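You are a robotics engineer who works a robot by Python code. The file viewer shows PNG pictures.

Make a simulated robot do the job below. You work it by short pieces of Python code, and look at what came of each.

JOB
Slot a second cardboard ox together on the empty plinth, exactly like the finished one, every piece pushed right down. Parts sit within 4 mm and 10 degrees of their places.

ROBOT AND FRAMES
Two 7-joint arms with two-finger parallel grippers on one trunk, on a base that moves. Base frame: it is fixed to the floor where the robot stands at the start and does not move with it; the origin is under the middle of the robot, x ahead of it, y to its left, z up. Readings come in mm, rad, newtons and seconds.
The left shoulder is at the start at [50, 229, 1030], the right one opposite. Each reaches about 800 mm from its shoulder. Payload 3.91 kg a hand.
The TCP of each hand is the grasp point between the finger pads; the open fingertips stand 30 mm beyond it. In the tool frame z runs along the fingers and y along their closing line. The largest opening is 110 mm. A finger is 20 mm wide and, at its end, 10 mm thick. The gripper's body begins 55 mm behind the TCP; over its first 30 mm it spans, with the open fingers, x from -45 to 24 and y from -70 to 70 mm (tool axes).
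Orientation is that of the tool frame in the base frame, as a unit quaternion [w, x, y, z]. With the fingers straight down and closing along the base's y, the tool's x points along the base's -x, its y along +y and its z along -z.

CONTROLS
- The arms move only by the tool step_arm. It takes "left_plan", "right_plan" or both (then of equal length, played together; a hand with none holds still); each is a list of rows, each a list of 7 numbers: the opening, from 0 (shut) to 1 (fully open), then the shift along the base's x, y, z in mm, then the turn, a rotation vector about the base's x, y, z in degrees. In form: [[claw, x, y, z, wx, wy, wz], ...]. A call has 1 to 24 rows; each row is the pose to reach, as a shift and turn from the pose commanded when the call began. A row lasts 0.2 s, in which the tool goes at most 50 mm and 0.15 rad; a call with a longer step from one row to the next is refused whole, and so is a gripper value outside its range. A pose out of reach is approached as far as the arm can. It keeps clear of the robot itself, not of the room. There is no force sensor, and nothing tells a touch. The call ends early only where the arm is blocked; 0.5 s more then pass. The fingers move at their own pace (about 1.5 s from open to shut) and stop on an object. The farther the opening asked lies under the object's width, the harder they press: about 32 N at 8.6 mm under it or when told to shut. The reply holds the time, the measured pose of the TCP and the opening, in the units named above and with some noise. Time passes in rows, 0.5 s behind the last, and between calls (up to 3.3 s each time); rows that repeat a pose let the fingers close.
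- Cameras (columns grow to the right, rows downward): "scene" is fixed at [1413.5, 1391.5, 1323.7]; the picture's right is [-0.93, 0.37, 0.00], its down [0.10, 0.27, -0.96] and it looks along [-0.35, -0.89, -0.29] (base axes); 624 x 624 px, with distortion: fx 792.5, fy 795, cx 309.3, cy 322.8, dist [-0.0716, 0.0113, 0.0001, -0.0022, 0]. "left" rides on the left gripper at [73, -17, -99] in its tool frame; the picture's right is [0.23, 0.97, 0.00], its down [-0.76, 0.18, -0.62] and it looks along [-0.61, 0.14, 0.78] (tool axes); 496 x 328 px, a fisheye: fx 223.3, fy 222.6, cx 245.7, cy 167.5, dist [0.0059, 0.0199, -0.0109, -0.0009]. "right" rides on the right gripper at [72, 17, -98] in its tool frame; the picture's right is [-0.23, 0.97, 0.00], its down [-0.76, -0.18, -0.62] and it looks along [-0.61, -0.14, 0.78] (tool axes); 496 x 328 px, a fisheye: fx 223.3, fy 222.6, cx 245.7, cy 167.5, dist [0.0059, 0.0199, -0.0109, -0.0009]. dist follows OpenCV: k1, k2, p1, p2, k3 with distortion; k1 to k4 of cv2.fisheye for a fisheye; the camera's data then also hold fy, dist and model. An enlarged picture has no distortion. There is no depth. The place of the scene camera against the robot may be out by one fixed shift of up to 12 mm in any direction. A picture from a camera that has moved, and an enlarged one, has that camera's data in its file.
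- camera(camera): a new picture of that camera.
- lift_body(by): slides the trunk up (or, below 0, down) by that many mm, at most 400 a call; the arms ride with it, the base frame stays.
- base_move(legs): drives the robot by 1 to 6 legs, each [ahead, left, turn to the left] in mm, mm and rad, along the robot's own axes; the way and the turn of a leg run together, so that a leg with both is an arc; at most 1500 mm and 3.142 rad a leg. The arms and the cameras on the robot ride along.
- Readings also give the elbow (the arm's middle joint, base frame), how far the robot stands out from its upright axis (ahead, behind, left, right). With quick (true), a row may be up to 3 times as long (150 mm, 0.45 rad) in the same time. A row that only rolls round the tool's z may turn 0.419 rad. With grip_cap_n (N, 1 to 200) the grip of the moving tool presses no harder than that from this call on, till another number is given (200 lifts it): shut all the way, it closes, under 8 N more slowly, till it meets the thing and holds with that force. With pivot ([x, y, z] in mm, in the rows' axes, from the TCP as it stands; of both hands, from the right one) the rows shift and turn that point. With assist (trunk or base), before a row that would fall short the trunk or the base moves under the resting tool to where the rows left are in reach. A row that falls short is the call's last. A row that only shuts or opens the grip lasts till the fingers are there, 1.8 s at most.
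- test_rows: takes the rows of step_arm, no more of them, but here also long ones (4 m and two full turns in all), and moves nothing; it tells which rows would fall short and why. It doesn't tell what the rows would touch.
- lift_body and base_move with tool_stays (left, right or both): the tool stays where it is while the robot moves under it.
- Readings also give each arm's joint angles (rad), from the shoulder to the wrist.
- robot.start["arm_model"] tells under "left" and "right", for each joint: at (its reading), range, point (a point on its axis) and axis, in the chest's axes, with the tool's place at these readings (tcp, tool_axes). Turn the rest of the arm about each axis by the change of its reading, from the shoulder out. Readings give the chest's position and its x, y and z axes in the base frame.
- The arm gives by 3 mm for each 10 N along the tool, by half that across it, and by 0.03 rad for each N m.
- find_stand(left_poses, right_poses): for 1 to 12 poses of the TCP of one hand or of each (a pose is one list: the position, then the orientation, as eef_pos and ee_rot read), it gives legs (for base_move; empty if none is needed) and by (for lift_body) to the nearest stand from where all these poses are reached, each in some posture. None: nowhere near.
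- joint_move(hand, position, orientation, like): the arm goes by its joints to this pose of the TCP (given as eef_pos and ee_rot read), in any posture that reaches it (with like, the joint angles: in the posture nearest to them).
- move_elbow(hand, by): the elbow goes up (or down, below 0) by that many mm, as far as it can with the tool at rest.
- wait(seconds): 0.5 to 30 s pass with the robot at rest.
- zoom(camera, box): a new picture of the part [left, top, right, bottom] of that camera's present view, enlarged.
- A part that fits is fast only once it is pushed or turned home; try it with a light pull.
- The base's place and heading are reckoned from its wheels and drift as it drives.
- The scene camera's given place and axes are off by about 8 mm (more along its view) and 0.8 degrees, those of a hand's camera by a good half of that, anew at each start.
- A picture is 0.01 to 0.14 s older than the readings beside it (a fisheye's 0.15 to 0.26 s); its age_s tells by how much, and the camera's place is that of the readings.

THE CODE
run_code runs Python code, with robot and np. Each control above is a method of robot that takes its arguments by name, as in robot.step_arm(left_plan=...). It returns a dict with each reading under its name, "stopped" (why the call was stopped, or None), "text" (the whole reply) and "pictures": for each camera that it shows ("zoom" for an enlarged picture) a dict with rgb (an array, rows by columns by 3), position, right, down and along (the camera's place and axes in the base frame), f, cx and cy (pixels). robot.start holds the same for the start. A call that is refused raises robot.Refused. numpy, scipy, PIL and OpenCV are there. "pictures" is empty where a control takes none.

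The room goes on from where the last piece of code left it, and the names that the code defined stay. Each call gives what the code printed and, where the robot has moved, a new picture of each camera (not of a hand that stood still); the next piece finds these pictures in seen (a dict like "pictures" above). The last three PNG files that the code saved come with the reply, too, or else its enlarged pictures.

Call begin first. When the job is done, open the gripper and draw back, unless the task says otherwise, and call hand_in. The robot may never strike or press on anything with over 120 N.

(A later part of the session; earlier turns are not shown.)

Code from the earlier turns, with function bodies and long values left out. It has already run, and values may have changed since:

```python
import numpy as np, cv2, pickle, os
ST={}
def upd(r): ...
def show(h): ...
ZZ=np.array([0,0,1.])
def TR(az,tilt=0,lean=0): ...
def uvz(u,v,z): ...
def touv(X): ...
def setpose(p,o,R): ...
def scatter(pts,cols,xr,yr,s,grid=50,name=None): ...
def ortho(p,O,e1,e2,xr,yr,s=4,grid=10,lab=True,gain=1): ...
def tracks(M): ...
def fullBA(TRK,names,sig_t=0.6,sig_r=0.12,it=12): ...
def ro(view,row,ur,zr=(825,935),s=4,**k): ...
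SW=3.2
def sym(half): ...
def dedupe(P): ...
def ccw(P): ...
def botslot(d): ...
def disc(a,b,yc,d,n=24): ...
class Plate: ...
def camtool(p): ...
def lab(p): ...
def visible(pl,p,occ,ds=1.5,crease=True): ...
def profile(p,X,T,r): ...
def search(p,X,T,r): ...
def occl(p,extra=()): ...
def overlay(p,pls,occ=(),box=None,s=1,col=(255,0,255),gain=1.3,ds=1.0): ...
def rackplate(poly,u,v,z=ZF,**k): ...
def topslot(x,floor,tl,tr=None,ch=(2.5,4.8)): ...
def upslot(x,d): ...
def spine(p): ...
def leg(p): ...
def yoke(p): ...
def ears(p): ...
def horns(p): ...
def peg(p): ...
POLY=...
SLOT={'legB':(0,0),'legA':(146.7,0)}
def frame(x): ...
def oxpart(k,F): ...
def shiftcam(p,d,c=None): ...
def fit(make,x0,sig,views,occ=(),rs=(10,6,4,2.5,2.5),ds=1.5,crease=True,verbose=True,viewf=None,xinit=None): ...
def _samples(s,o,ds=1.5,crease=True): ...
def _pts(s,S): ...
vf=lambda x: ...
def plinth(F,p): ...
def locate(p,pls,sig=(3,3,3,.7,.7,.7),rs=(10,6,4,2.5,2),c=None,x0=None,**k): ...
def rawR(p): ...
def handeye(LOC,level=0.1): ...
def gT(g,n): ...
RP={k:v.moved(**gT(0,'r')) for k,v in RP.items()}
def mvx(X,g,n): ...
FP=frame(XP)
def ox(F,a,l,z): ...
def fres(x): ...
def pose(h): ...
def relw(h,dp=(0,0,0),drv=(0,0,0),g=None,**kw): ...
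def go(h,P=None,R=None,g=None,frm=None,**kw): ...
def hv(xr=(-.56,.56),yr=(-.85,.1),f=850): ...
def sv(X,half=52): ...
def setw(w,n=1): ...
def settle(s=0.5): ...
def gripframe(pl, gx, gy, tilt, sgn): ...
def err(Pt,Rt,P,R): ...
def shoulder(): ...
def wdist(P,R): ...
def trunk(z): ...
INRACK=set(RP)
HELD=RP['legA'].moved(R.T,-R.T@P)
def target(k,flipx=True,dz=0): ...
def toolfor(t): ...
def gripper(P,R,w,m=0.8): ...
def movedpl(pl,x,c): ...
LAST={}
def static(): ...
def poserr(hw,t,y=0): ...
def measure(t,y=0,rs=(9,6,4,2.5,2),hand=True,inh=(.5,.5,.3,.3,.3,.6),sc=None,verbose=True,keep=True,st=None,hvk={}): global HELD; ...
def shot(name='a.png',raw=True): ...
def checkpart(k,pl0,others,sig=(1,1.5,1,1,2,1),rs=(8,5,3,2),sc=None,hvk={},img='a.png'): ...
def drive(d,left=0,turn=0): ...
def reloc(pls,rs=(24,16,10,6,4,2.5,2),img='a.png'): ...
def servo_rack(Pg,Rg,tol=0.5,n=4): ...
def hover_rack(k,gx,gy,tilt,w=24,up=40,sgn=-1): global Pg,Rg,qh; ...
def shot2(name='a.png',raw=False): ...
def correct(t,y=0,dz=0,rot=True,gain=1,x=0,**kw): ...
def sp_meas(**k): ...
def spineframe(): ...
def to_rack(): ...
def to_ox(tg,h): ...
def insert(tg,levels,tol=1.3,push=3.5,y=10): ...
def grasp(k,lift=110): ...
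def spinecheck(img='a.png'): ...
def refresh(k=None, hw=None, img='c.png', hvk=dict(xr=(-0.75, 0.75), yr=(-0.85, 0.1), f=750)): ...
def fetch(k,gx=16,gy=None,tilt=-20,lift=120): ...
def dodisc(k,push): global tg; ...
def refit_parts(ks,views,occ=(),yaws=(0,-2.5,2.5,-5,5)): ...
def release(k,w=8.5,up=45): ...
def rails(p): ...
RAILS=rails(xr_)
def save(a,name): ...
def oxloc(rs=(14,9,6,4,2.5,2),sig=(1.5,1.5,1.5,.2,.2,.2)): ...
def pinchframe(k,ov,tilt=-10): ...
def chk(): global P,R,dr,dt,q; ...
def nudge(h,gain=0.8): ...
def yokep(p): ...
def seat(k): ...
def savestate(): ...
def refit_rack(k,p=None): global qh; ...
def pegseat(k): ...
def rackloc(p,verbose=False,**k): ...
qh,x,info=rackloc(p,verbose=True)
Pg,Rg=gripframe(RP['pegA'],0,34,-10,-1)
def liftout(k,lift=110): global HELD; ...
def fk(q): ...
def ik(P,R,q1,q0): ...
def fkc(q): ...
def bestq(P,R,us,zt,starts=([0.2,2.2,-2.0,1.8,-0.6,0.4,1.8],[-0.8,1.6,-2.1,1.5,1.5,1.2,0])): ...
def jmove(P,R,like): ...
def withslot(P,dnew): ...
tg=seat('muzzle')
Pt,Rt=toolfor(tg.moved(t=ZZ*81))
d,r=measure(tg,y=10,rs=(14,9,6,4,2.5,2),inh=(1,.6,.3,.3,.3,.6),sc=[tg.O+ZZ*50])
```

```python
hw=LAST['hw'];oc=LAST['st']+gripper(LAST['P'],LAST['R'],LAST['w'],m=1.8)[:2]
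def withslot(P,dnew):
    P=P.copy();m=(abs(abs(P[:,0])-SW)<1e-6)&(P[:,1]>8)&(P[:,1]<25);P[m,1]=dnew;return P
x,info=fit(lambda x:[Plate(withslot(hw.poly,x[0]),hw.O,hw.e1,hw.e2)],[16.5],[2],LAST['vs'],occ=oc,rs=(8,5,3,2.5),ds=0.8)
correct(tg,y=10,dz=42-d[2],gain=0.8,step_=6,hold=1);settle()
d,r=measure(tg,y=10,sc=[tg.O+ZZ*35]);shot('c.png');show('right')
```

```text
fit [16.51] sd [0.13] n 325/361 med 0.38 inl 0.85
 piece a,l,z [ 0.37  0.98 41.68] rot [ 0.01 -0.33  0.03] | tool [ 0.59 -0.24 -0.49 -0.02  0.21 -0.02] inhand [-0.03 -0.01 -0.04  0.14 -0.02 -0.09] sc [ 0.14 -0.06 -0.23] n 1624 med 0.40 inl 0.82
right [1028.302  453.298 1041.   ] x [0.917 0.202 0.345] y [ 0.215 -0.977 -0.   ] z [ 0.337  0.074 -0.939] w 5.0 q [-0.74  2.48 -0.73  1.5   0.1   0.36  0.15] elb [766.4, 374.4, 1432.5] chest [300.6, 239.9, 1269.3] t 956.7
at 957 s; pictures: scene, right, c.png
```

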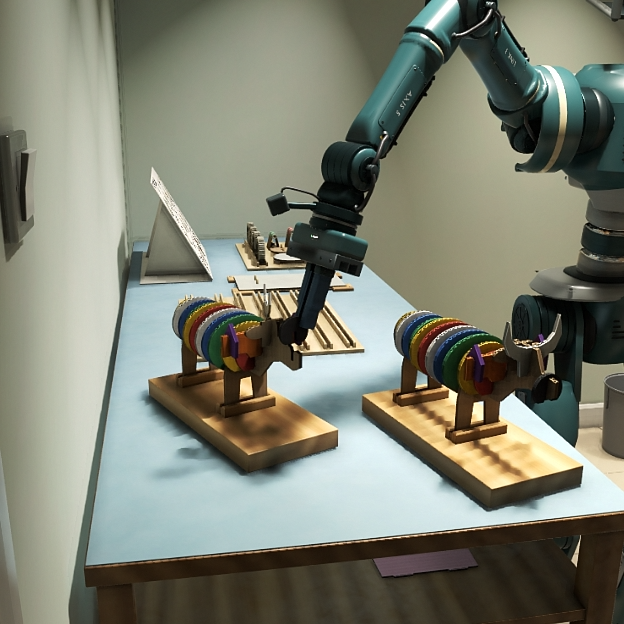

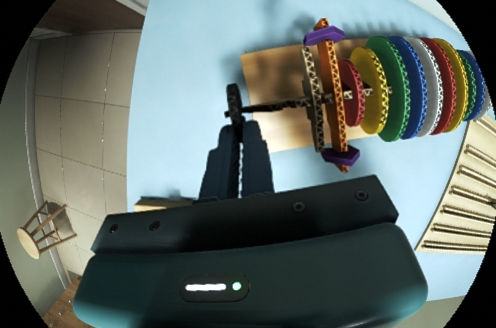

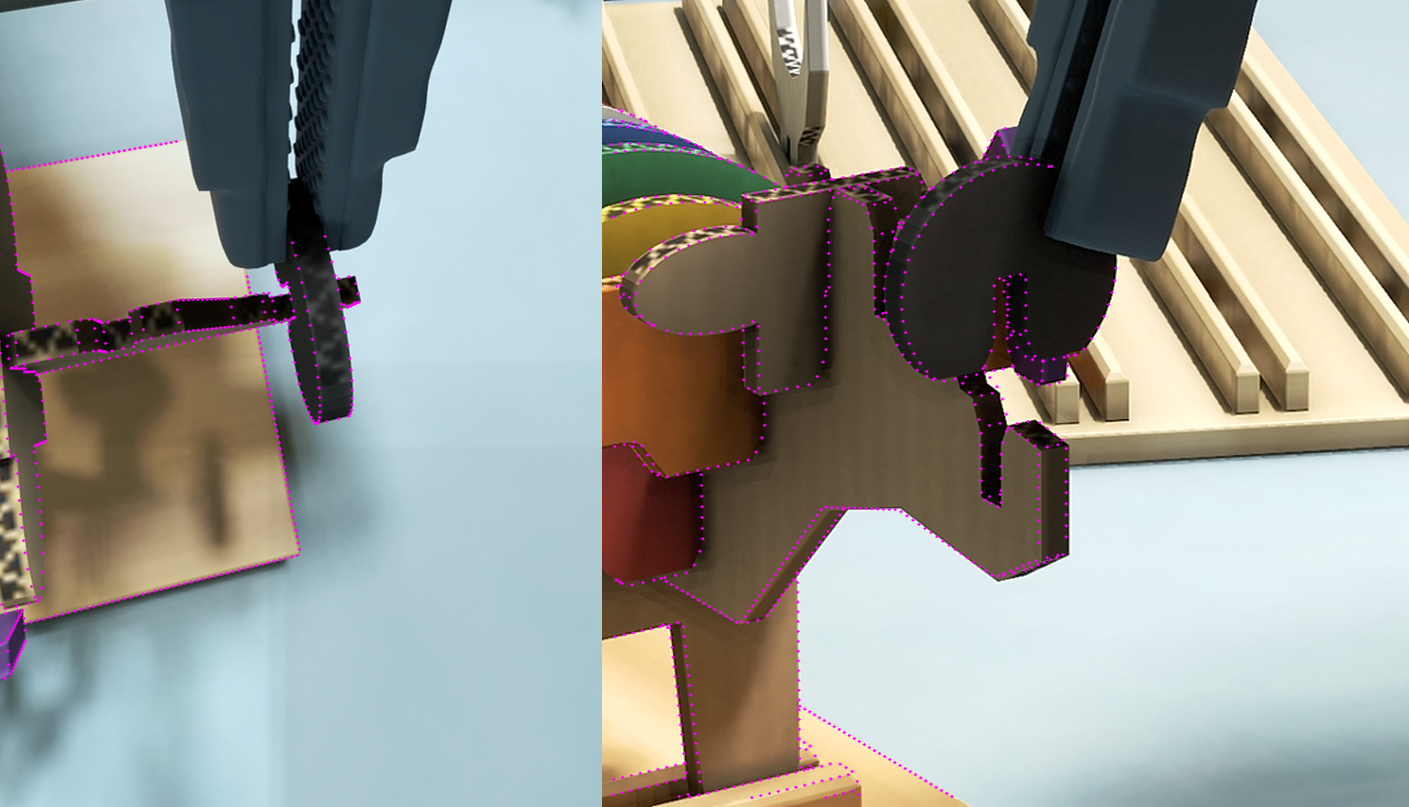

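```python
r_=upd(robot.move_elbow(hand='right',by=25));print(r_['stopped'],[l for l in r_['text'].split('\n') if 'reach' in l]);settle();show('right')
d,r=measure(tg,y=10,sc=[tg.O+ZZ*35])
```

```text
None ['right hand out of reach, approached as far as the arm can: row 1']
right [1028.402  453.298 1041.1  ] x [0.917 0.202 0.345] y [ 0.215 -0.977 -0.   ] z [ 0.337  0.074 -0.939] w 5.0 q [-0.74  2.48 -0.73  1.5   0.1   0.36  0.15] elb [766.4, 374.4, 1432.5] chest [300.6, 239.9, 1269.3] t 957.7
 piece a,l,z [ 0.21  0.98 41.71] rot [-0.02 -0.41  0.04] | tool [ 0.58 -0.38 -0.49 -0.03  0.2  -0.02] inhand [ 0.04 -0.07  0.01  0.07  0.01 -0.02] sc [ 0.14 -0.08 -0.23] n 1633 med 0.40 inl 0.81
at 958 s; pictures: scene, 2828_zoom.png, 2829_zoom.png, 2830_zoom.png
```

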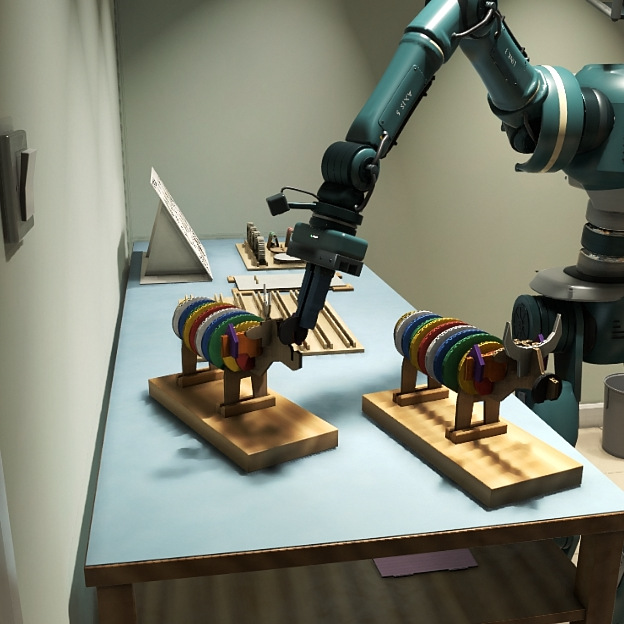

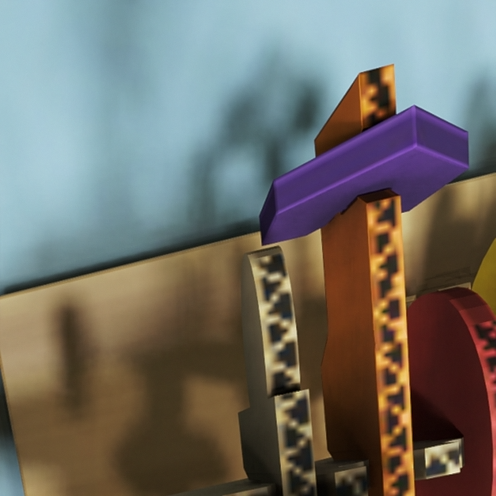

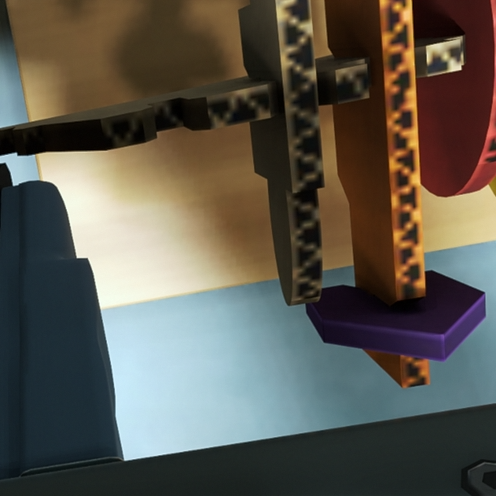

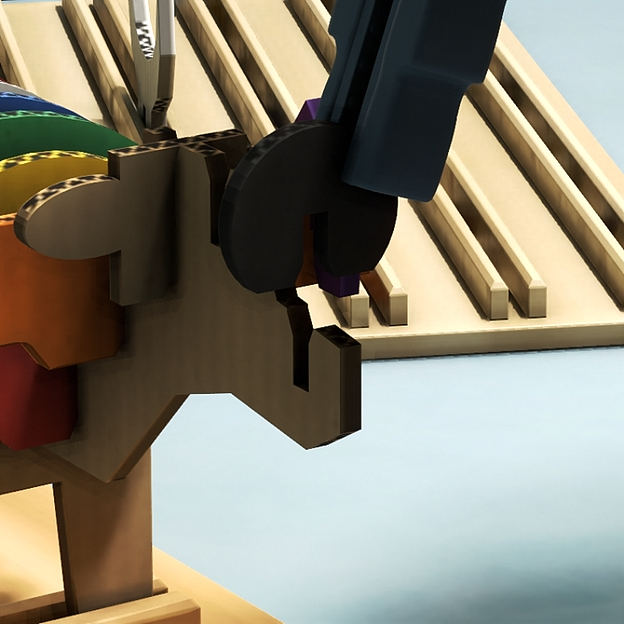

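```python
d=insert(tg,[21,11,3],tol=0.9,push=-0.3)
shot('c.png');show('right')
```

```text
piece a,l,z [ 0.08  0.51 41.32] rot [ 0.38 -0.16  0.06] | tool [ 0.66 -0.61 -0.61 -0.09  0.18  0.02] inhand [ 0.02  0.02 -0.01  0.03  0.02 -0.01] sc [ 0.12 -0.19 -0.23] n 1492 med 0.42 inl 0.80
 piece a,l,z [ 0.49 -0.24 20.8 ] rot [ 0.41 -0.21  0.05] | tool [ 0.78 -0.32 -0.56 -0.12  0.25 -0.06] inhand [ 0.03 -0.07  0.    0.04  0.02  0.  ] sc [ 0.17 -0.27 -0.29] n 1441 med 0.40 inl 0.81
 piece a,l,z [-0.08 -0.24 10.75] rot [ 0.43 -0.18  0.  ] | tool [ 0.88 -0.28 -1.19 -0.14  0.14 -0.14] inhand [ 0.08 -0.14  0.02  0.03  0.02  0.05] sc [ 0.2  -0.28 -0.29] n 1399 med 0.41 inl 0.83
 piece a,l,z [-0.52  0.13  3.07] rot [ 0.34 -0.28  0.04] | tool [ 0.7   0.2  -0.99 -0.04  0.06 -0.15] inhand [-0.09  0.01  0.    0.01 -0.02 -0.04] sc [ 0.16  0.13 -0.21] n 1362 med 0.41 inl 0.82
 piece a,l,z [ 0.57  0.18 -0.15] rot [-0.1  -0.31 -0.22] | tool [ 0.53  0.14 -0.73 -0.18  0.06 -0.21] inhand [-0.15  0.63 -0.12 -0.01 -0.01 -0.3 ] sc [ 0.51  0.14 -0.06] n 1025 med 0.54 inl 0.76
right [1028.303  452.398  998.7  ] x [0.92  0.201 0.336] y [ 0.216 -0.976 -0.007] z [ 0.326  0.079 -0.942] w 5.0 q [-0.84  2.42 -0.65  1.47  0.1   0.3   0.16] elb [779.5, 379.2, 1409.5] chest [300.6, 239.9, 1269.3] t 967.4
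at 967 s; pictures: scene, right, c.png
```

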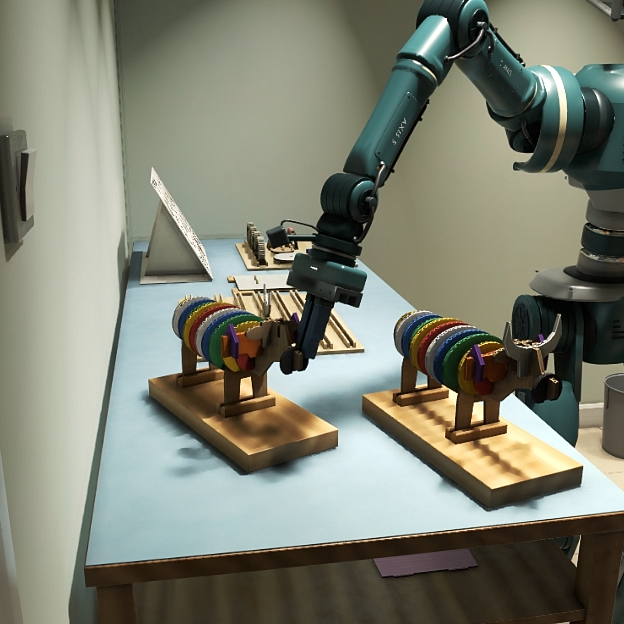

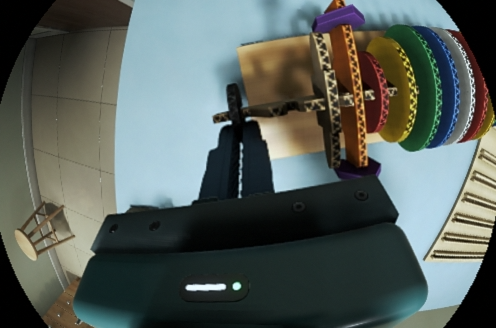

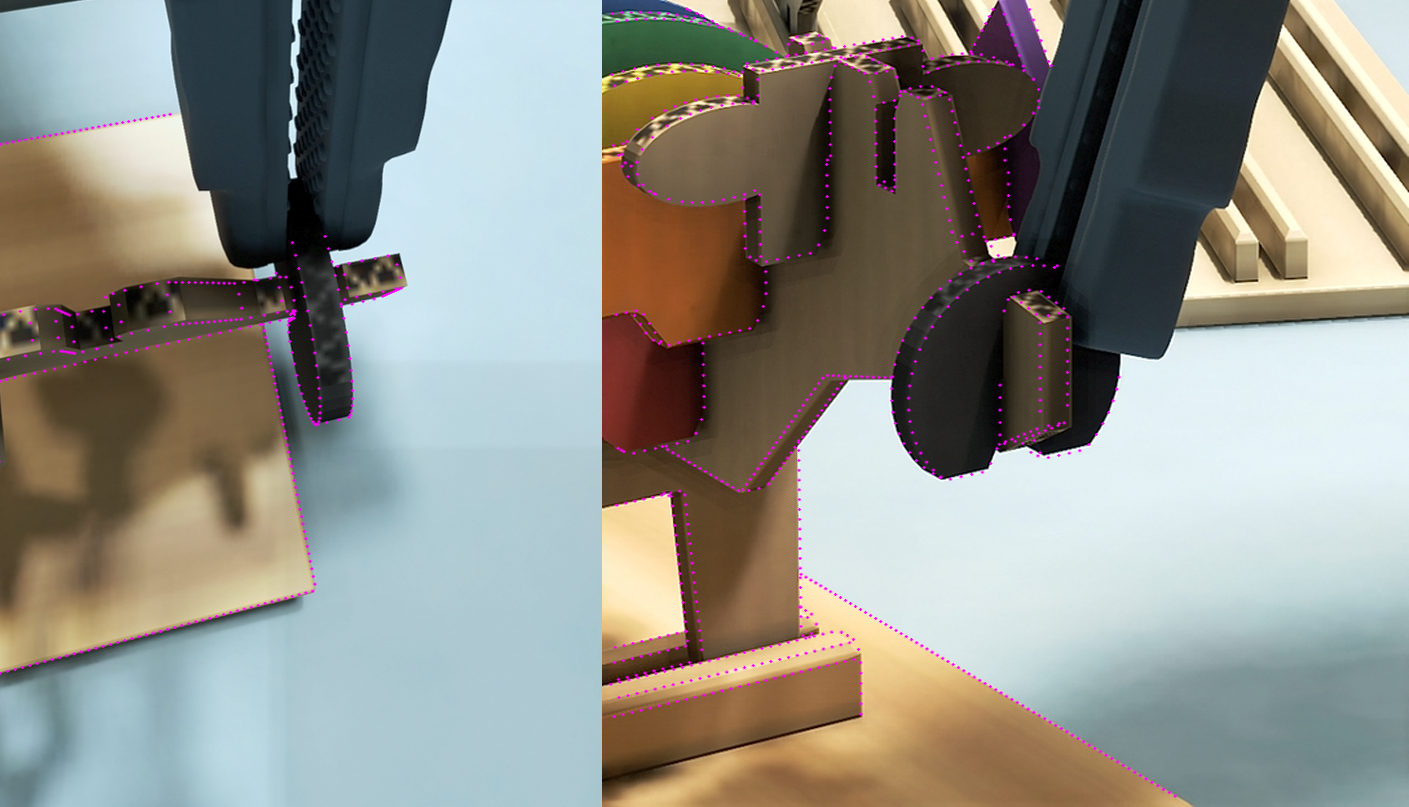

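```python
LAST['pre']=0
release('muzzle',w=10);savestate();show('right')
```

```text
opened to 9.3
 spine at rear/front leg [array([ 0.29,  0.21, -0.7 ]), array([ 0.29, -0.13, -0.3 ])] rot [0.07 0.16 0.13] inl 0.86
  muzzle against its seat a,l,z [-0.11 -0.05  0.21] rot [ 0.56 -0.09 -0.84]
   ears a,l,z [-0.01  0.14  0.22] rot [ 0.26 -0.1  -0.71] n 474 inl 0.86
right [1029.003  451.399 1050.1  ] x [0.92  0.201 0.336] y [ 0.216 -0.976 -0.007] z [ 0.326  0.079 -0.942] w 9.3 q [-0.71  2.49 -0.74  1.5   0.09  0.39  0.16] elb [764.6, 369.3, 1438.9] chest [300.6, 239.9, 1269.3] t 972.4
at 972 s; pictures: scene, right, c.png
```

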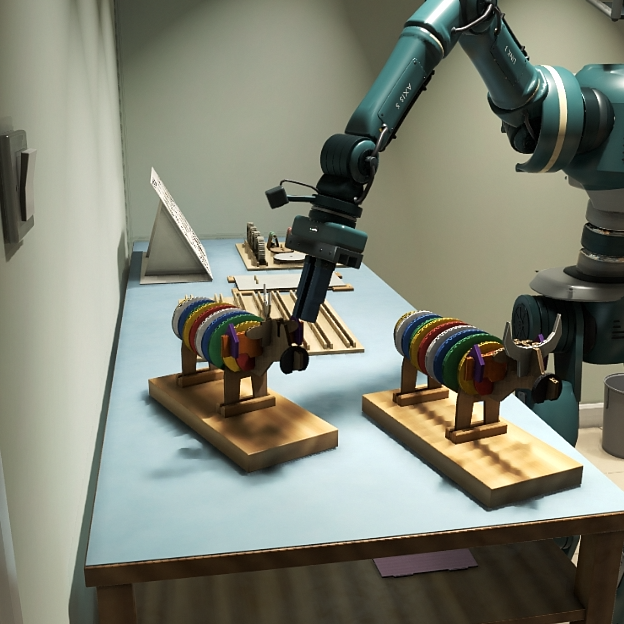

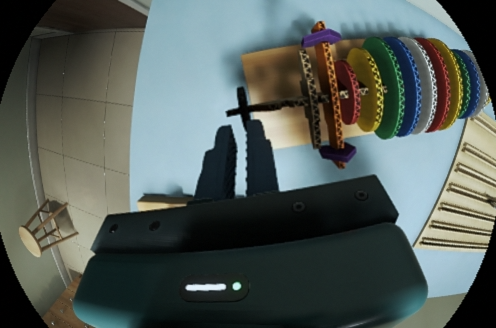

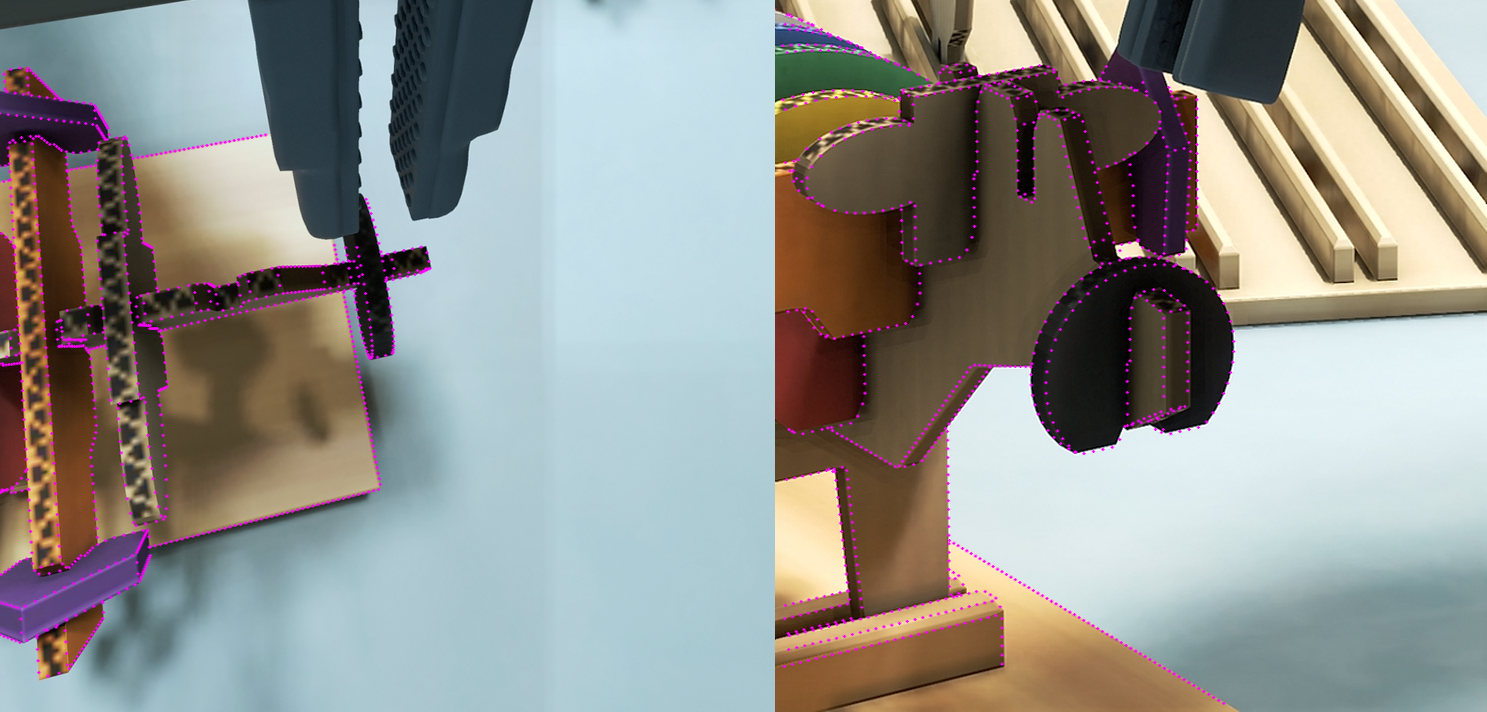

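```python
relw('right',ZZ*26+FP[2]*12,step_=10);show('right')
setw(24)
go('right',uvz(250,980,1085),TR(318,-20));show('right')
go('right',uvz(90,930,1020),TR(258.8,-20));show('right')
hover_rack('horns',16,25,-20,up=60);show('right')
save(overlay(qh,[RP[n] for n in INRACK]+list(RAILS),ds=3,gain=1.2),'c.png')
```

```text
right [1040.9    455.408 1076.4  ] x [0.92  0.201 0.336] y [ 0.216 -0.976 -0.007] z [ 0.326  0.079 -0.942] w 9.3 q [-0.67  2.49 -0.75  1.44  0.02  0.46  0.2 ] elb [761.2, 356.6, 1450.4] chest [300.8, 241.0, 1271.2] t 973.4
right [1008.392   58.584 1085.3  ] x [ 0.695 -0.628  0.351] y [-0.671 -0.741  0.002] z [ 0.259 -0.237 -0.936] w 23.6 q [-0.1   2.34 -1.74  1.64  0.18  0.4   0.3 ] elb [774.5, 214.3, 1470.1] chest [300.7, 241.1, 1271.2] t 977.5
right [ 930.1    -88.374 1018.1  ] x [-0.183 -0.923  0.339] y [-0.981  0.193 -0.002] z [-0.063 -0.333 -0.941] w 23.6 q [-0.14  1.96 -2.15  1.4   0.57  0.65  0.88] elb [824.8, 191.3, 1373.0] chest [300.9, 240.9, 1271.2] t 979.9
 hover err [-0.1 -1.  -0.6] [ 0.08  0.07 -0.07] inl 0.89 wd 532
right [ 882.944 -149.309  943.   ] x [-0.179 -0.922  0.344] y [-0.982  0.191  0.   ] z [-0.066 -0.338 -0.939] w 23.6 q [ 0.03  1.62 -2.58  1.3   1.15  0.7   0.48] elb [833.0, 165.1, 1274.5] chest [299.9, 240.8, 1270.9] t 982.8
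at 983 s; pictures: scene, right, c.png
```

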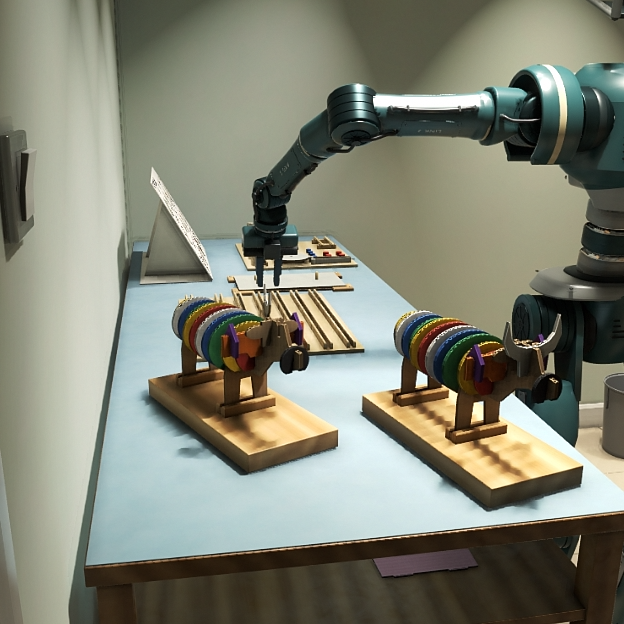

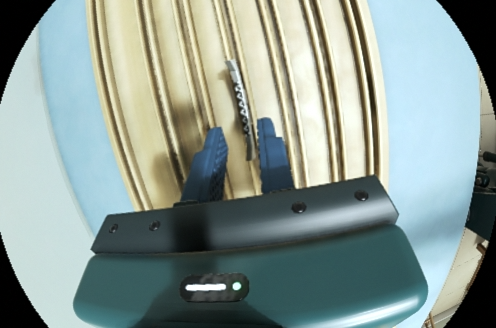

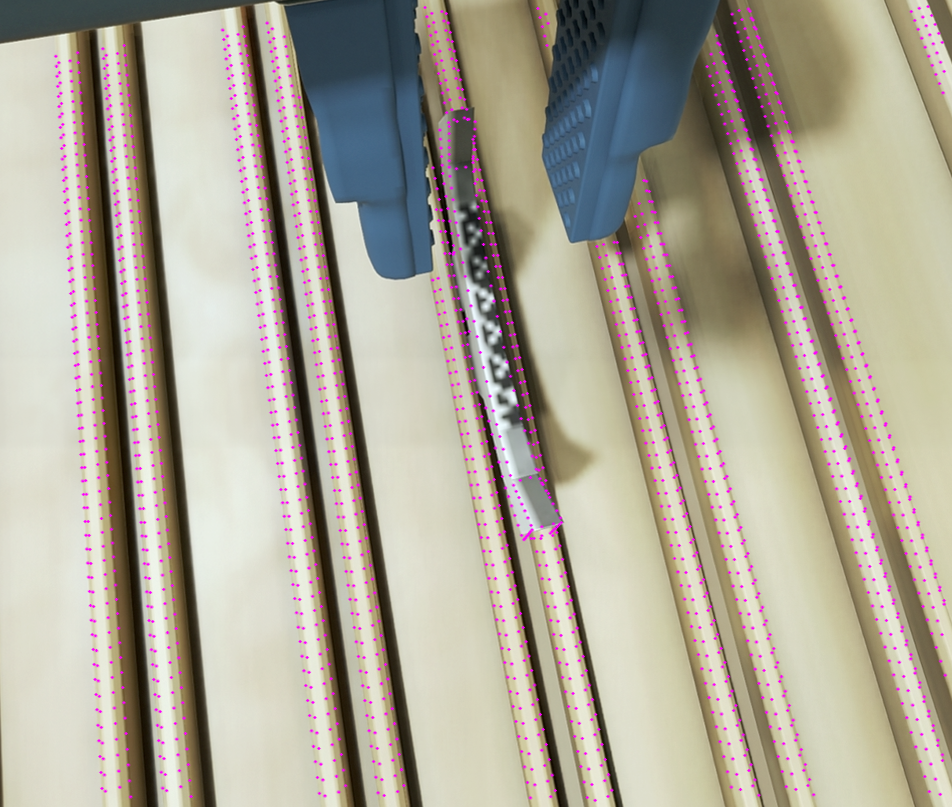

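```python
relw('right',ZZ*90,step_=20);settle();show('right')
us=touv(shoulder())[0];zt=ST['chest position'][2]
Pj=Pg+ZZ*150;m,qj,e=bestq(Pj,Rg,us,zt);print(m,qj.round(2),e)
q0=np.array(ST['right_joint angles']);path=[fk(q0+(qj-q0)*s) for s in np.linspace(0,1,7)]
for P_,R_,e_ in path: print(touv(P_+R_[:,2]*30).round(),touv(e_).round())
assert min((P_+R_[:,2]*30)[2] for P_,R_,e_ in path)>960 and m>0.3
jmove(Pj,Rg,qj);settle();show('right')
hover_rack('horns',16,25,-20,up=60);show('right')
p=hv();qh,x0,info=rackloc(p);P0,R0=camtool(p)
x,info=fit(lambda x:[movedpl(RP['horns'],x,[0,0,0])],np.zeros(6),[3,.2,.4,.7,.5,.3],[qh],occ=RAILS,rs=(12,8,5,3,2),ds=1)
RP['horns']=movedpl(RP['horns'],x,[0,0,0])
save(overlay(qh,[RP['horns']],occ=RAILS,ds=2,gain=1.0,box=[330,60,680,580],s=2),'c.png')
```

```text
right [ 883.445 -149.508 1034.7  ] x [-0.179 -0.922  0.344] y [-0.982  0.191  0.   ] z [-0.066 -0.338 -0.939] w 23.6 q [-0.36  1.78 -2.34  1.4   1.14  0.86  0.42] elb [839.7, 189.0, 1319.9] chest [299.8, 240.3, 1268.5] t 984.8
0.4505568555706061 [-0.67  1.74 -2.12  1.4   1.24  0.92  0.39] 1302.1375864162612
[   9.  895. 1006.] [ 343.  785. 1320.]
[  10.  896. 1006.] [ 345.  786. 1317.]
[  11.  896. 1005.] [ 347.  786. 1314.]
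[  12.  896. 1005.] [ 349.  787. 1311.]
[  12.  896. 1005.] [ 350.  787. 1308.]
[  12.  896. 1005.] [ 351.  787. 1305.]
[  12.  896. 1004.] [ 352.  788. 1302.]
jmove None
right [ 883.945 -149.408 1032.7  ] x [-0.179 -0.922  0.344] y [-0.982  0.191  0.   ] z [-0.066 -0.338 -0.939] w 23.6 q [-0.61  1.74 -2.15  1.4   1.22  0.91  0.39] elb [839.2, 191.9, 1307.9] chest [299.8, 240.3, 1268.8] t 986.1
 hover err [ 0.1 -0.9  0.4] [-0.22  0.17  0.21] inl 0.88 wd 531
right [ 883.245 -149.408  942.2  ] x [-0.188 -0.922  0.339] y [-0.98   0.199 -0.001] z [-0.067 -0.332 -0.941] w 23.6 q [-0.55  1.6  -2.04  1.3   1.2   0.73  0.46] elb [838.9, 169.0, 1265.8] chest [299.8, 240.3, 1268.8] t 988.6
fit [-0.92  0.01 -0.07 -0.09  0.12  0.08] sd [0.27 0.2  0.09 0.11 0.06 0.27] n 309/352 med 0.23 inl 0.84
at 989 s; pictures: scene, c.png
```

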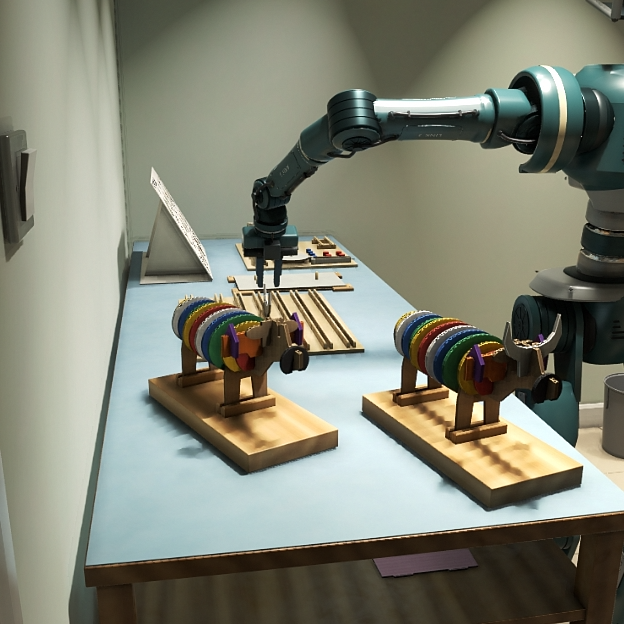

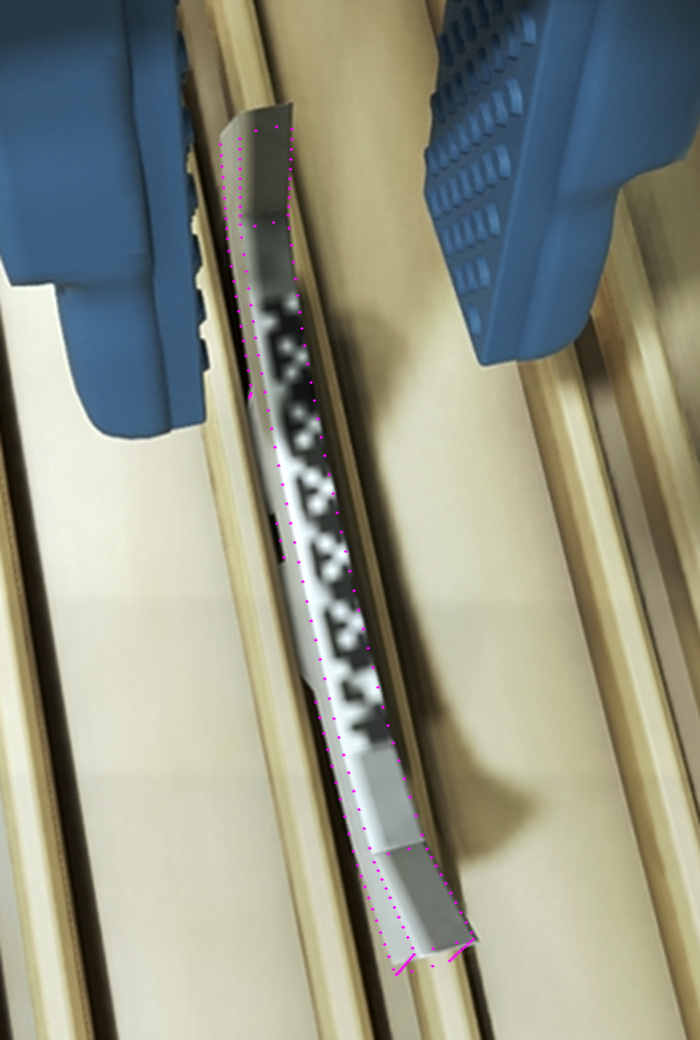

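```python
Pg,Rg=gripframe(RP['horns'],17,25,-20,-1)
grasp('horns',120);show('right')
```

```text
rack err uvz [ 0.93  1.12 -0.68] rot [-0.17  0.23  0.33] n 1337 med 0.40 inl 0.86 loc [ 0.7  0.1  0.1 -0.  -0.2  0.1]
 rack err uvz [-0.1   0.1  -0.77] rot [ 0.3   0.03 -0.18] n 1341 med 0.43 inl 0.84 loc [ 0.3 -0.1  0.  -0.  -0.2  0.2]
 width 5.7
 gripped; piece moved [-0.    0.   -0.34 -0.16  0.23 -0.01] inl 0.82 tip on piece [[17.  25.7  0.2]]
right [ 882.645 -149.809 1002.3  ] x [-0.176 -0.922  0.346] y [-0.982  0.188  0.002] z [-0.067 -0.339 -0.938] w 5.7 q [-0.62  1.7  -2.09  1.38  1.22  0.84  0.4 ] elb [841.8, 187.1, 1294.0] chest [299.6, 240.5, 1268.8] t 996.3
at 996 s; pictures: scene, right, c.png
```

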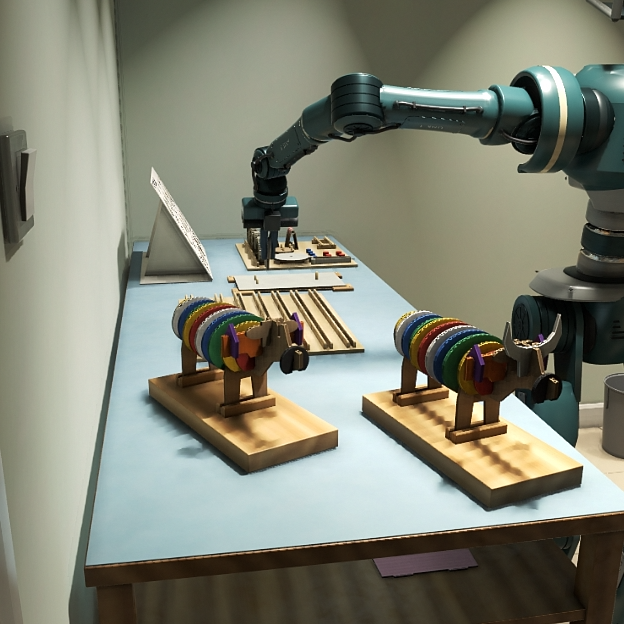

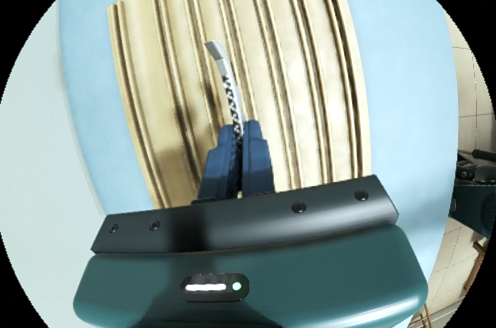

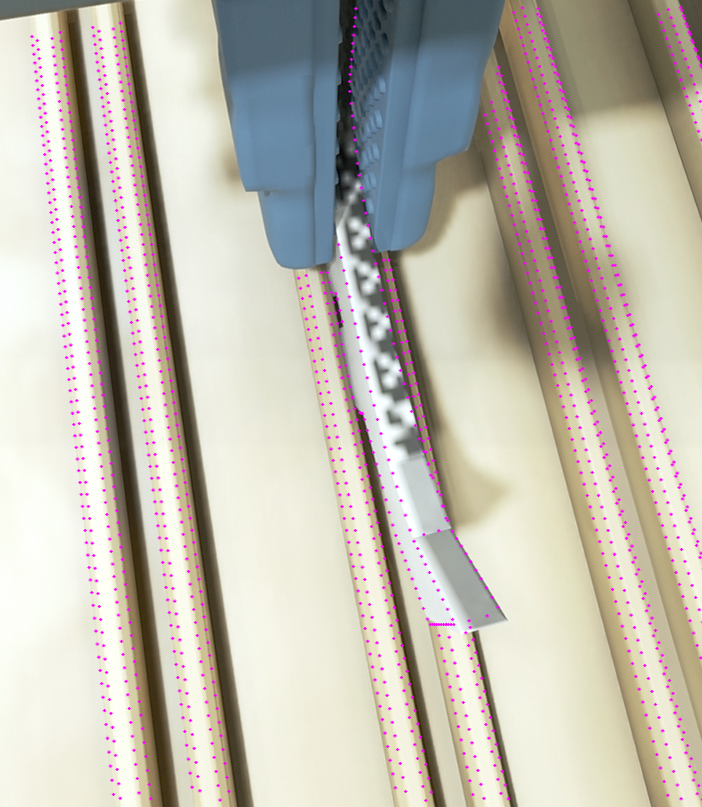

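```python
tg=seat('horns');Pt,Rt=toolfor(tg.moved(t=ZZ*57));print(Pt,wdist(Pt,Rt))
go('right',uvz(100,940,1050),TR(262,-20));show('right')
go('right',uvz(190,970,1085),TR(305,-20));settle();show('right')
Pj,Rj=pose('right');q0=np.array(ST['right_joint angles']);q=q0
for q1 in np.arange(q0[0]+0.2,0.75,0.2):
    q,e=ik(Pj,Rj,q1,q);print(q.round(2),'%.1f'%e,fk(q)[2].round())
```

```text
[1033.775  417.771 1084.437] 462.6983064135674
right [ 944.294  -81.064 1048.7  ] x [-0.134 -0.93   0.342] y [-0.989  0.145  0.004] z [-0.054 -0.338 -0.94 ] w 5.7 q [-0.68  1.93 -1.93  1.39  0.95  0.86  0.64] elb [838.5, 234.0, 1341.4] chest [299.8, 240.2, 1268.8] t 997.6
right [ 987.732    3.668 1086.3  ] x [ 0.54  -0.771  0.337] y [-0.819 -0.574 -0.002] z [ 0.195 -0.274 -0.942] w 5.7 q [-0.48  2.22 -1.85  1.59  0.94  0.63 -0.1 ] elb [802.8, 269.8, 1423.5] chest [300.6, 240.0, 1269.4] t 1000.1
[-0.28  2.25 -1.88  1.59  0.66  0.54  0.08] 0.0 [ 792.  237. 1445.]
[-0.08  2.3  -1.89  1.59  0.3   0.47  0.33] 0.0 [ 777.  205. 1461.]
[ 0.12  2.34 -1.89  1.59 -0.14  0.46  0.66] 0.0 [ 761.  168. 1470.]
[ 0.32  2.39 -1.88  1.59 -0.56  0.51  0.98] 0.0 [ 743.  128. 1470.]
[ 0.52  2.43 -1.86  1.59 -0.9   0.62  1.2 ] 0.0 [ 725.   88. 1461.]
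[ 0.72  2.48 -1.82  1.59 -1.16  0.76  1.33] 0.0 [ 707.   50. 1441.]
at 1000 s; pictures: scene, right
```

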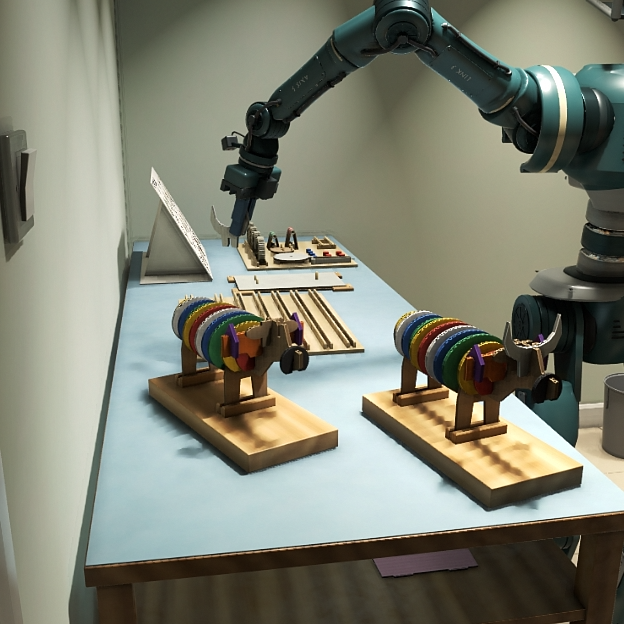

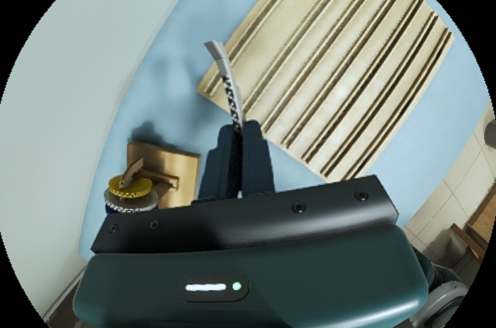

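```python
qj,e=ik(Pj,Rj,0.32,np.array([0.32,2.39,-1.88,1.59,-0.56,0.51,0.98]))
dev=max(np.linalg.norm(fk(q0+(qj-q0)*s)[0]-Pj) for s in np.linspace(0,1,7));print('dev',dev);assert dev<45
jmove(Pj,Rj,qj);settle();show('right')
go('right',uvz(260,980,Pt[2]),TR(322,-20))
go('right',Pt,Rt);settle();show('right')
d,r=measure(tg,y=10,rs=(14,9,6,4,2.5,2),inh=(1,.6,.3,.3,.3,.6),sc=[tg.O+ZZ*70]);shot('c.png')
```

```text
dev 20.935416665191468
jmove None
right [ 987.132    3.668 1087.   ] x [ 0.541 -0.769  0.34 ] y [-0.818 -0.575  0.001] z [ 0.195 -0.279 -0.94 ] w 5.7 q [ 0.3   2.38 -1.88  1.6  -0.54  0.5   0.96] elb [746.0, 131.9, 1472.3] chest [300.1, 241.5, 1270.0] t 1003.2
right [1032.731  414.402 1085.7  ] x [0.917 0.197 0.347] y [ 0.211 -0.977 -0.003] z [ 0.338  0.076 -0.938] w 5.7 q [-0.25  2.28 -0.75  1.57 -0.86  0.53  0.77] elb [786.0, 255.8, 1453.2] chest [301.0, 240.5, 1271.0] t 1007.5
 piece a,l,z [-2.65 -1.2  56.62] rot [ 0.49  0.27 -0.26] | tool [ 0.47 -0.15 -0.96  0.08  0.23  0.03] inhand [ 0.17  0.03  0.07 -0.02 -0.05  0.34] sc [ 0.25  0.1  -0.22] n 2353 med 0.38 inl 0.87
at 1007 s; pictures: scene, right, c.png
```

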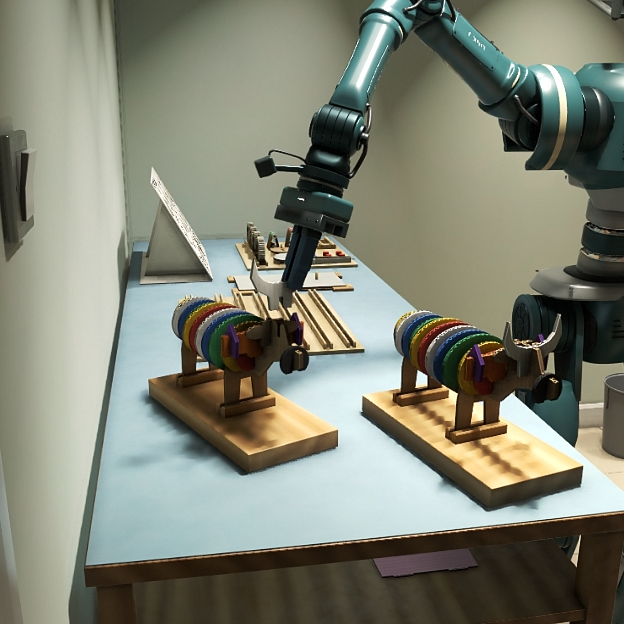

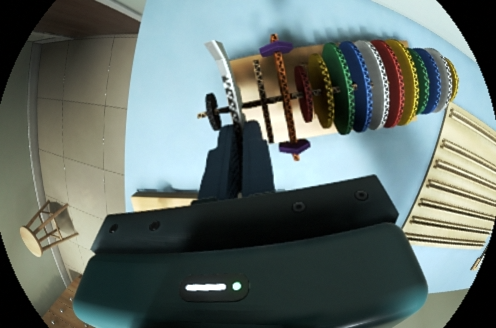

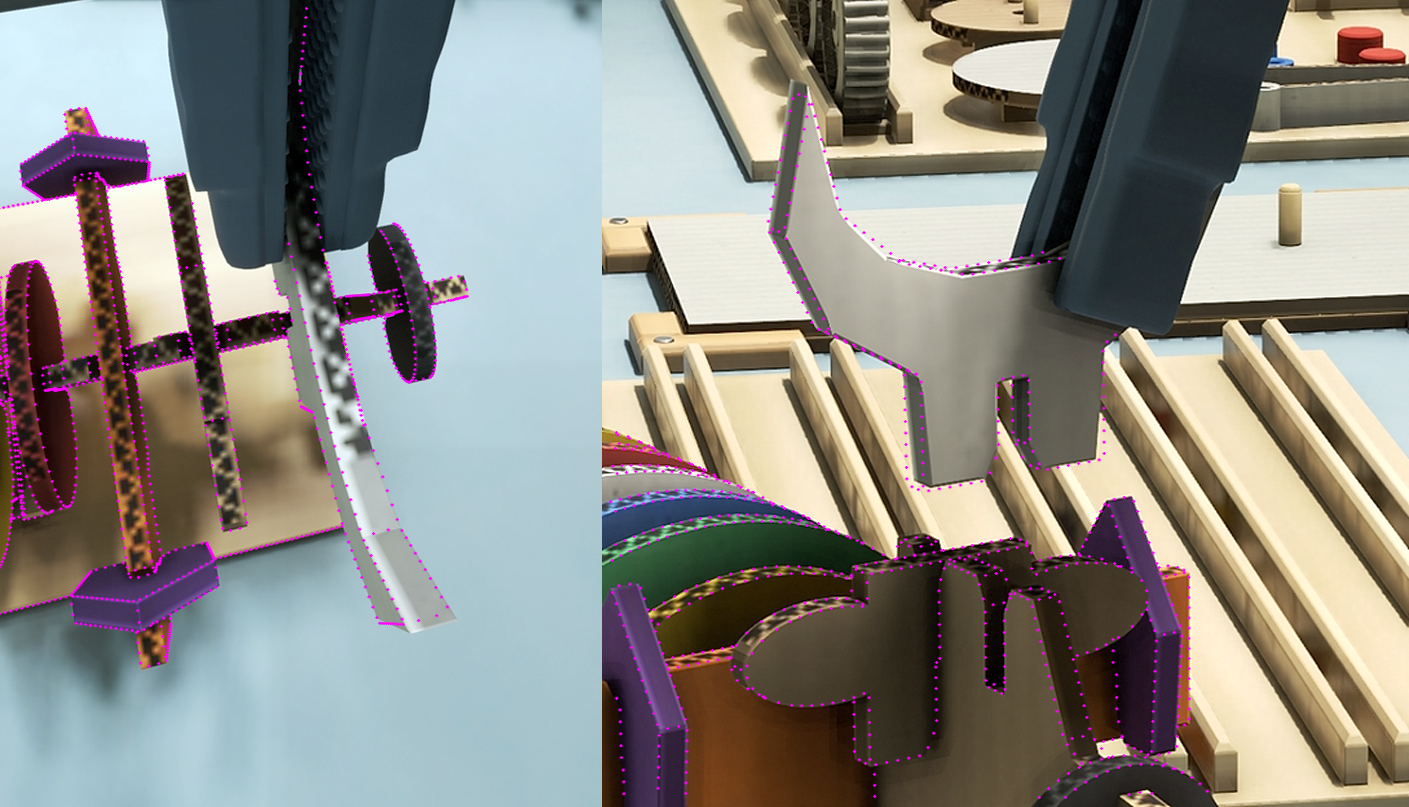

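```python
def hornp(p):
    d,yb=p[:2]
    return ccw(sym([(SW,d),(SW,5+yb),(SW+2.5,yb),(p[2],yb)]+[tuple(v) for v in np.reshape(p[3:],(-1,2))]))
hw=LAST['hw'];oc=LAST['st']+gripper(LAST['P'],LAST['R'],LAST['w'],m=1.8)[:2]
p0=[17.8,0.8,17, 18.6,20.7,36.3,30.8,44.9,49.6,39.3,73.5,33.5,51.2,21.5,41.1,8.9,37.0]
x,info=fit(lambda x:[Plate(hornp(x[:-2]),hw.O+hw.e1*x[-2]+hw.n*x[-1],hw.e1,hw.e2)],p0+[0,0],[1.5]*len(p0)+[.5,.3],LAST['vs'],occ=oc,rs=(9,6,4,3,2.5),ds=0.8)
POLY['horns']=HELD.poly=hornp(x[:-2]);SLOT['horns']=(SLOT['horns'][0],SLOT['horns'][1]+17.8-x[0]);tg=seat('horns')
d,r=measure(tg,y=10,sc=[tg.O+ZZ*70])
correct(tg,y=10,dz=43-d[2],gain=0.8,step_=4,hold=1);settle()
d,r=measure(tg,y=10);shot('c.png');show('right')
```

```text
fit [17.31  0.29 16.9  18.99 20.5  35.59 30.21 44.55 48.7  39.3  74.41 33.77 50.7  22.01 40.83 10.25 37.31 -0.01 -0.  ] sd [0.14 0.09 0.13 0.14 0.19 0.27 0.22 0.09 0.27 0.08 0.15 0.1  0.29 0.74 0.35 0.85 0.08 0.05 0.02] n 754/767 med 0.30 inl 0.79
 piece a,l,z [-2.64 -1.18 56.13] rot [ 0.46  0.23 -0.31] | tool [ 0.44 -0.14 -0.98  0.07  0.22  0.03] inhand [-0.02  0.01  0.03  0.04 -0.05 -0.02] sc [ 0.25  0.1  -0.22] n 2414 med 0.36 inl 0.88
 piece a,l,z [ 0.4  -0.25 42.42] rot [ 0.03 -0.16  0.13] | tool [ 0.96  0.03 -0.96  0.16  0.1  -0.07] inhand [ 0.04  0.09 -0.01 -0.03 -0.01 -0.04] sc [ 0.21 -0.1  -0.21] n 2239 med 0.38 inl 0.86
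right [1032.228  418.001 1072.7  ] x [0.912 0.205 0.354] y [ 0.218 -0.976  0.003] z [ 0.346  0.074 -0.935] w 5.7 q [-0.3   2.27 -0.73  1.57 -0.87  0.5   0.79] elb [788.2, 263.4, 1449.9] chest [301.0, 240.6, 1271.0] t 1009.1
at 1009 s; pictures: scene, right, c.png
```

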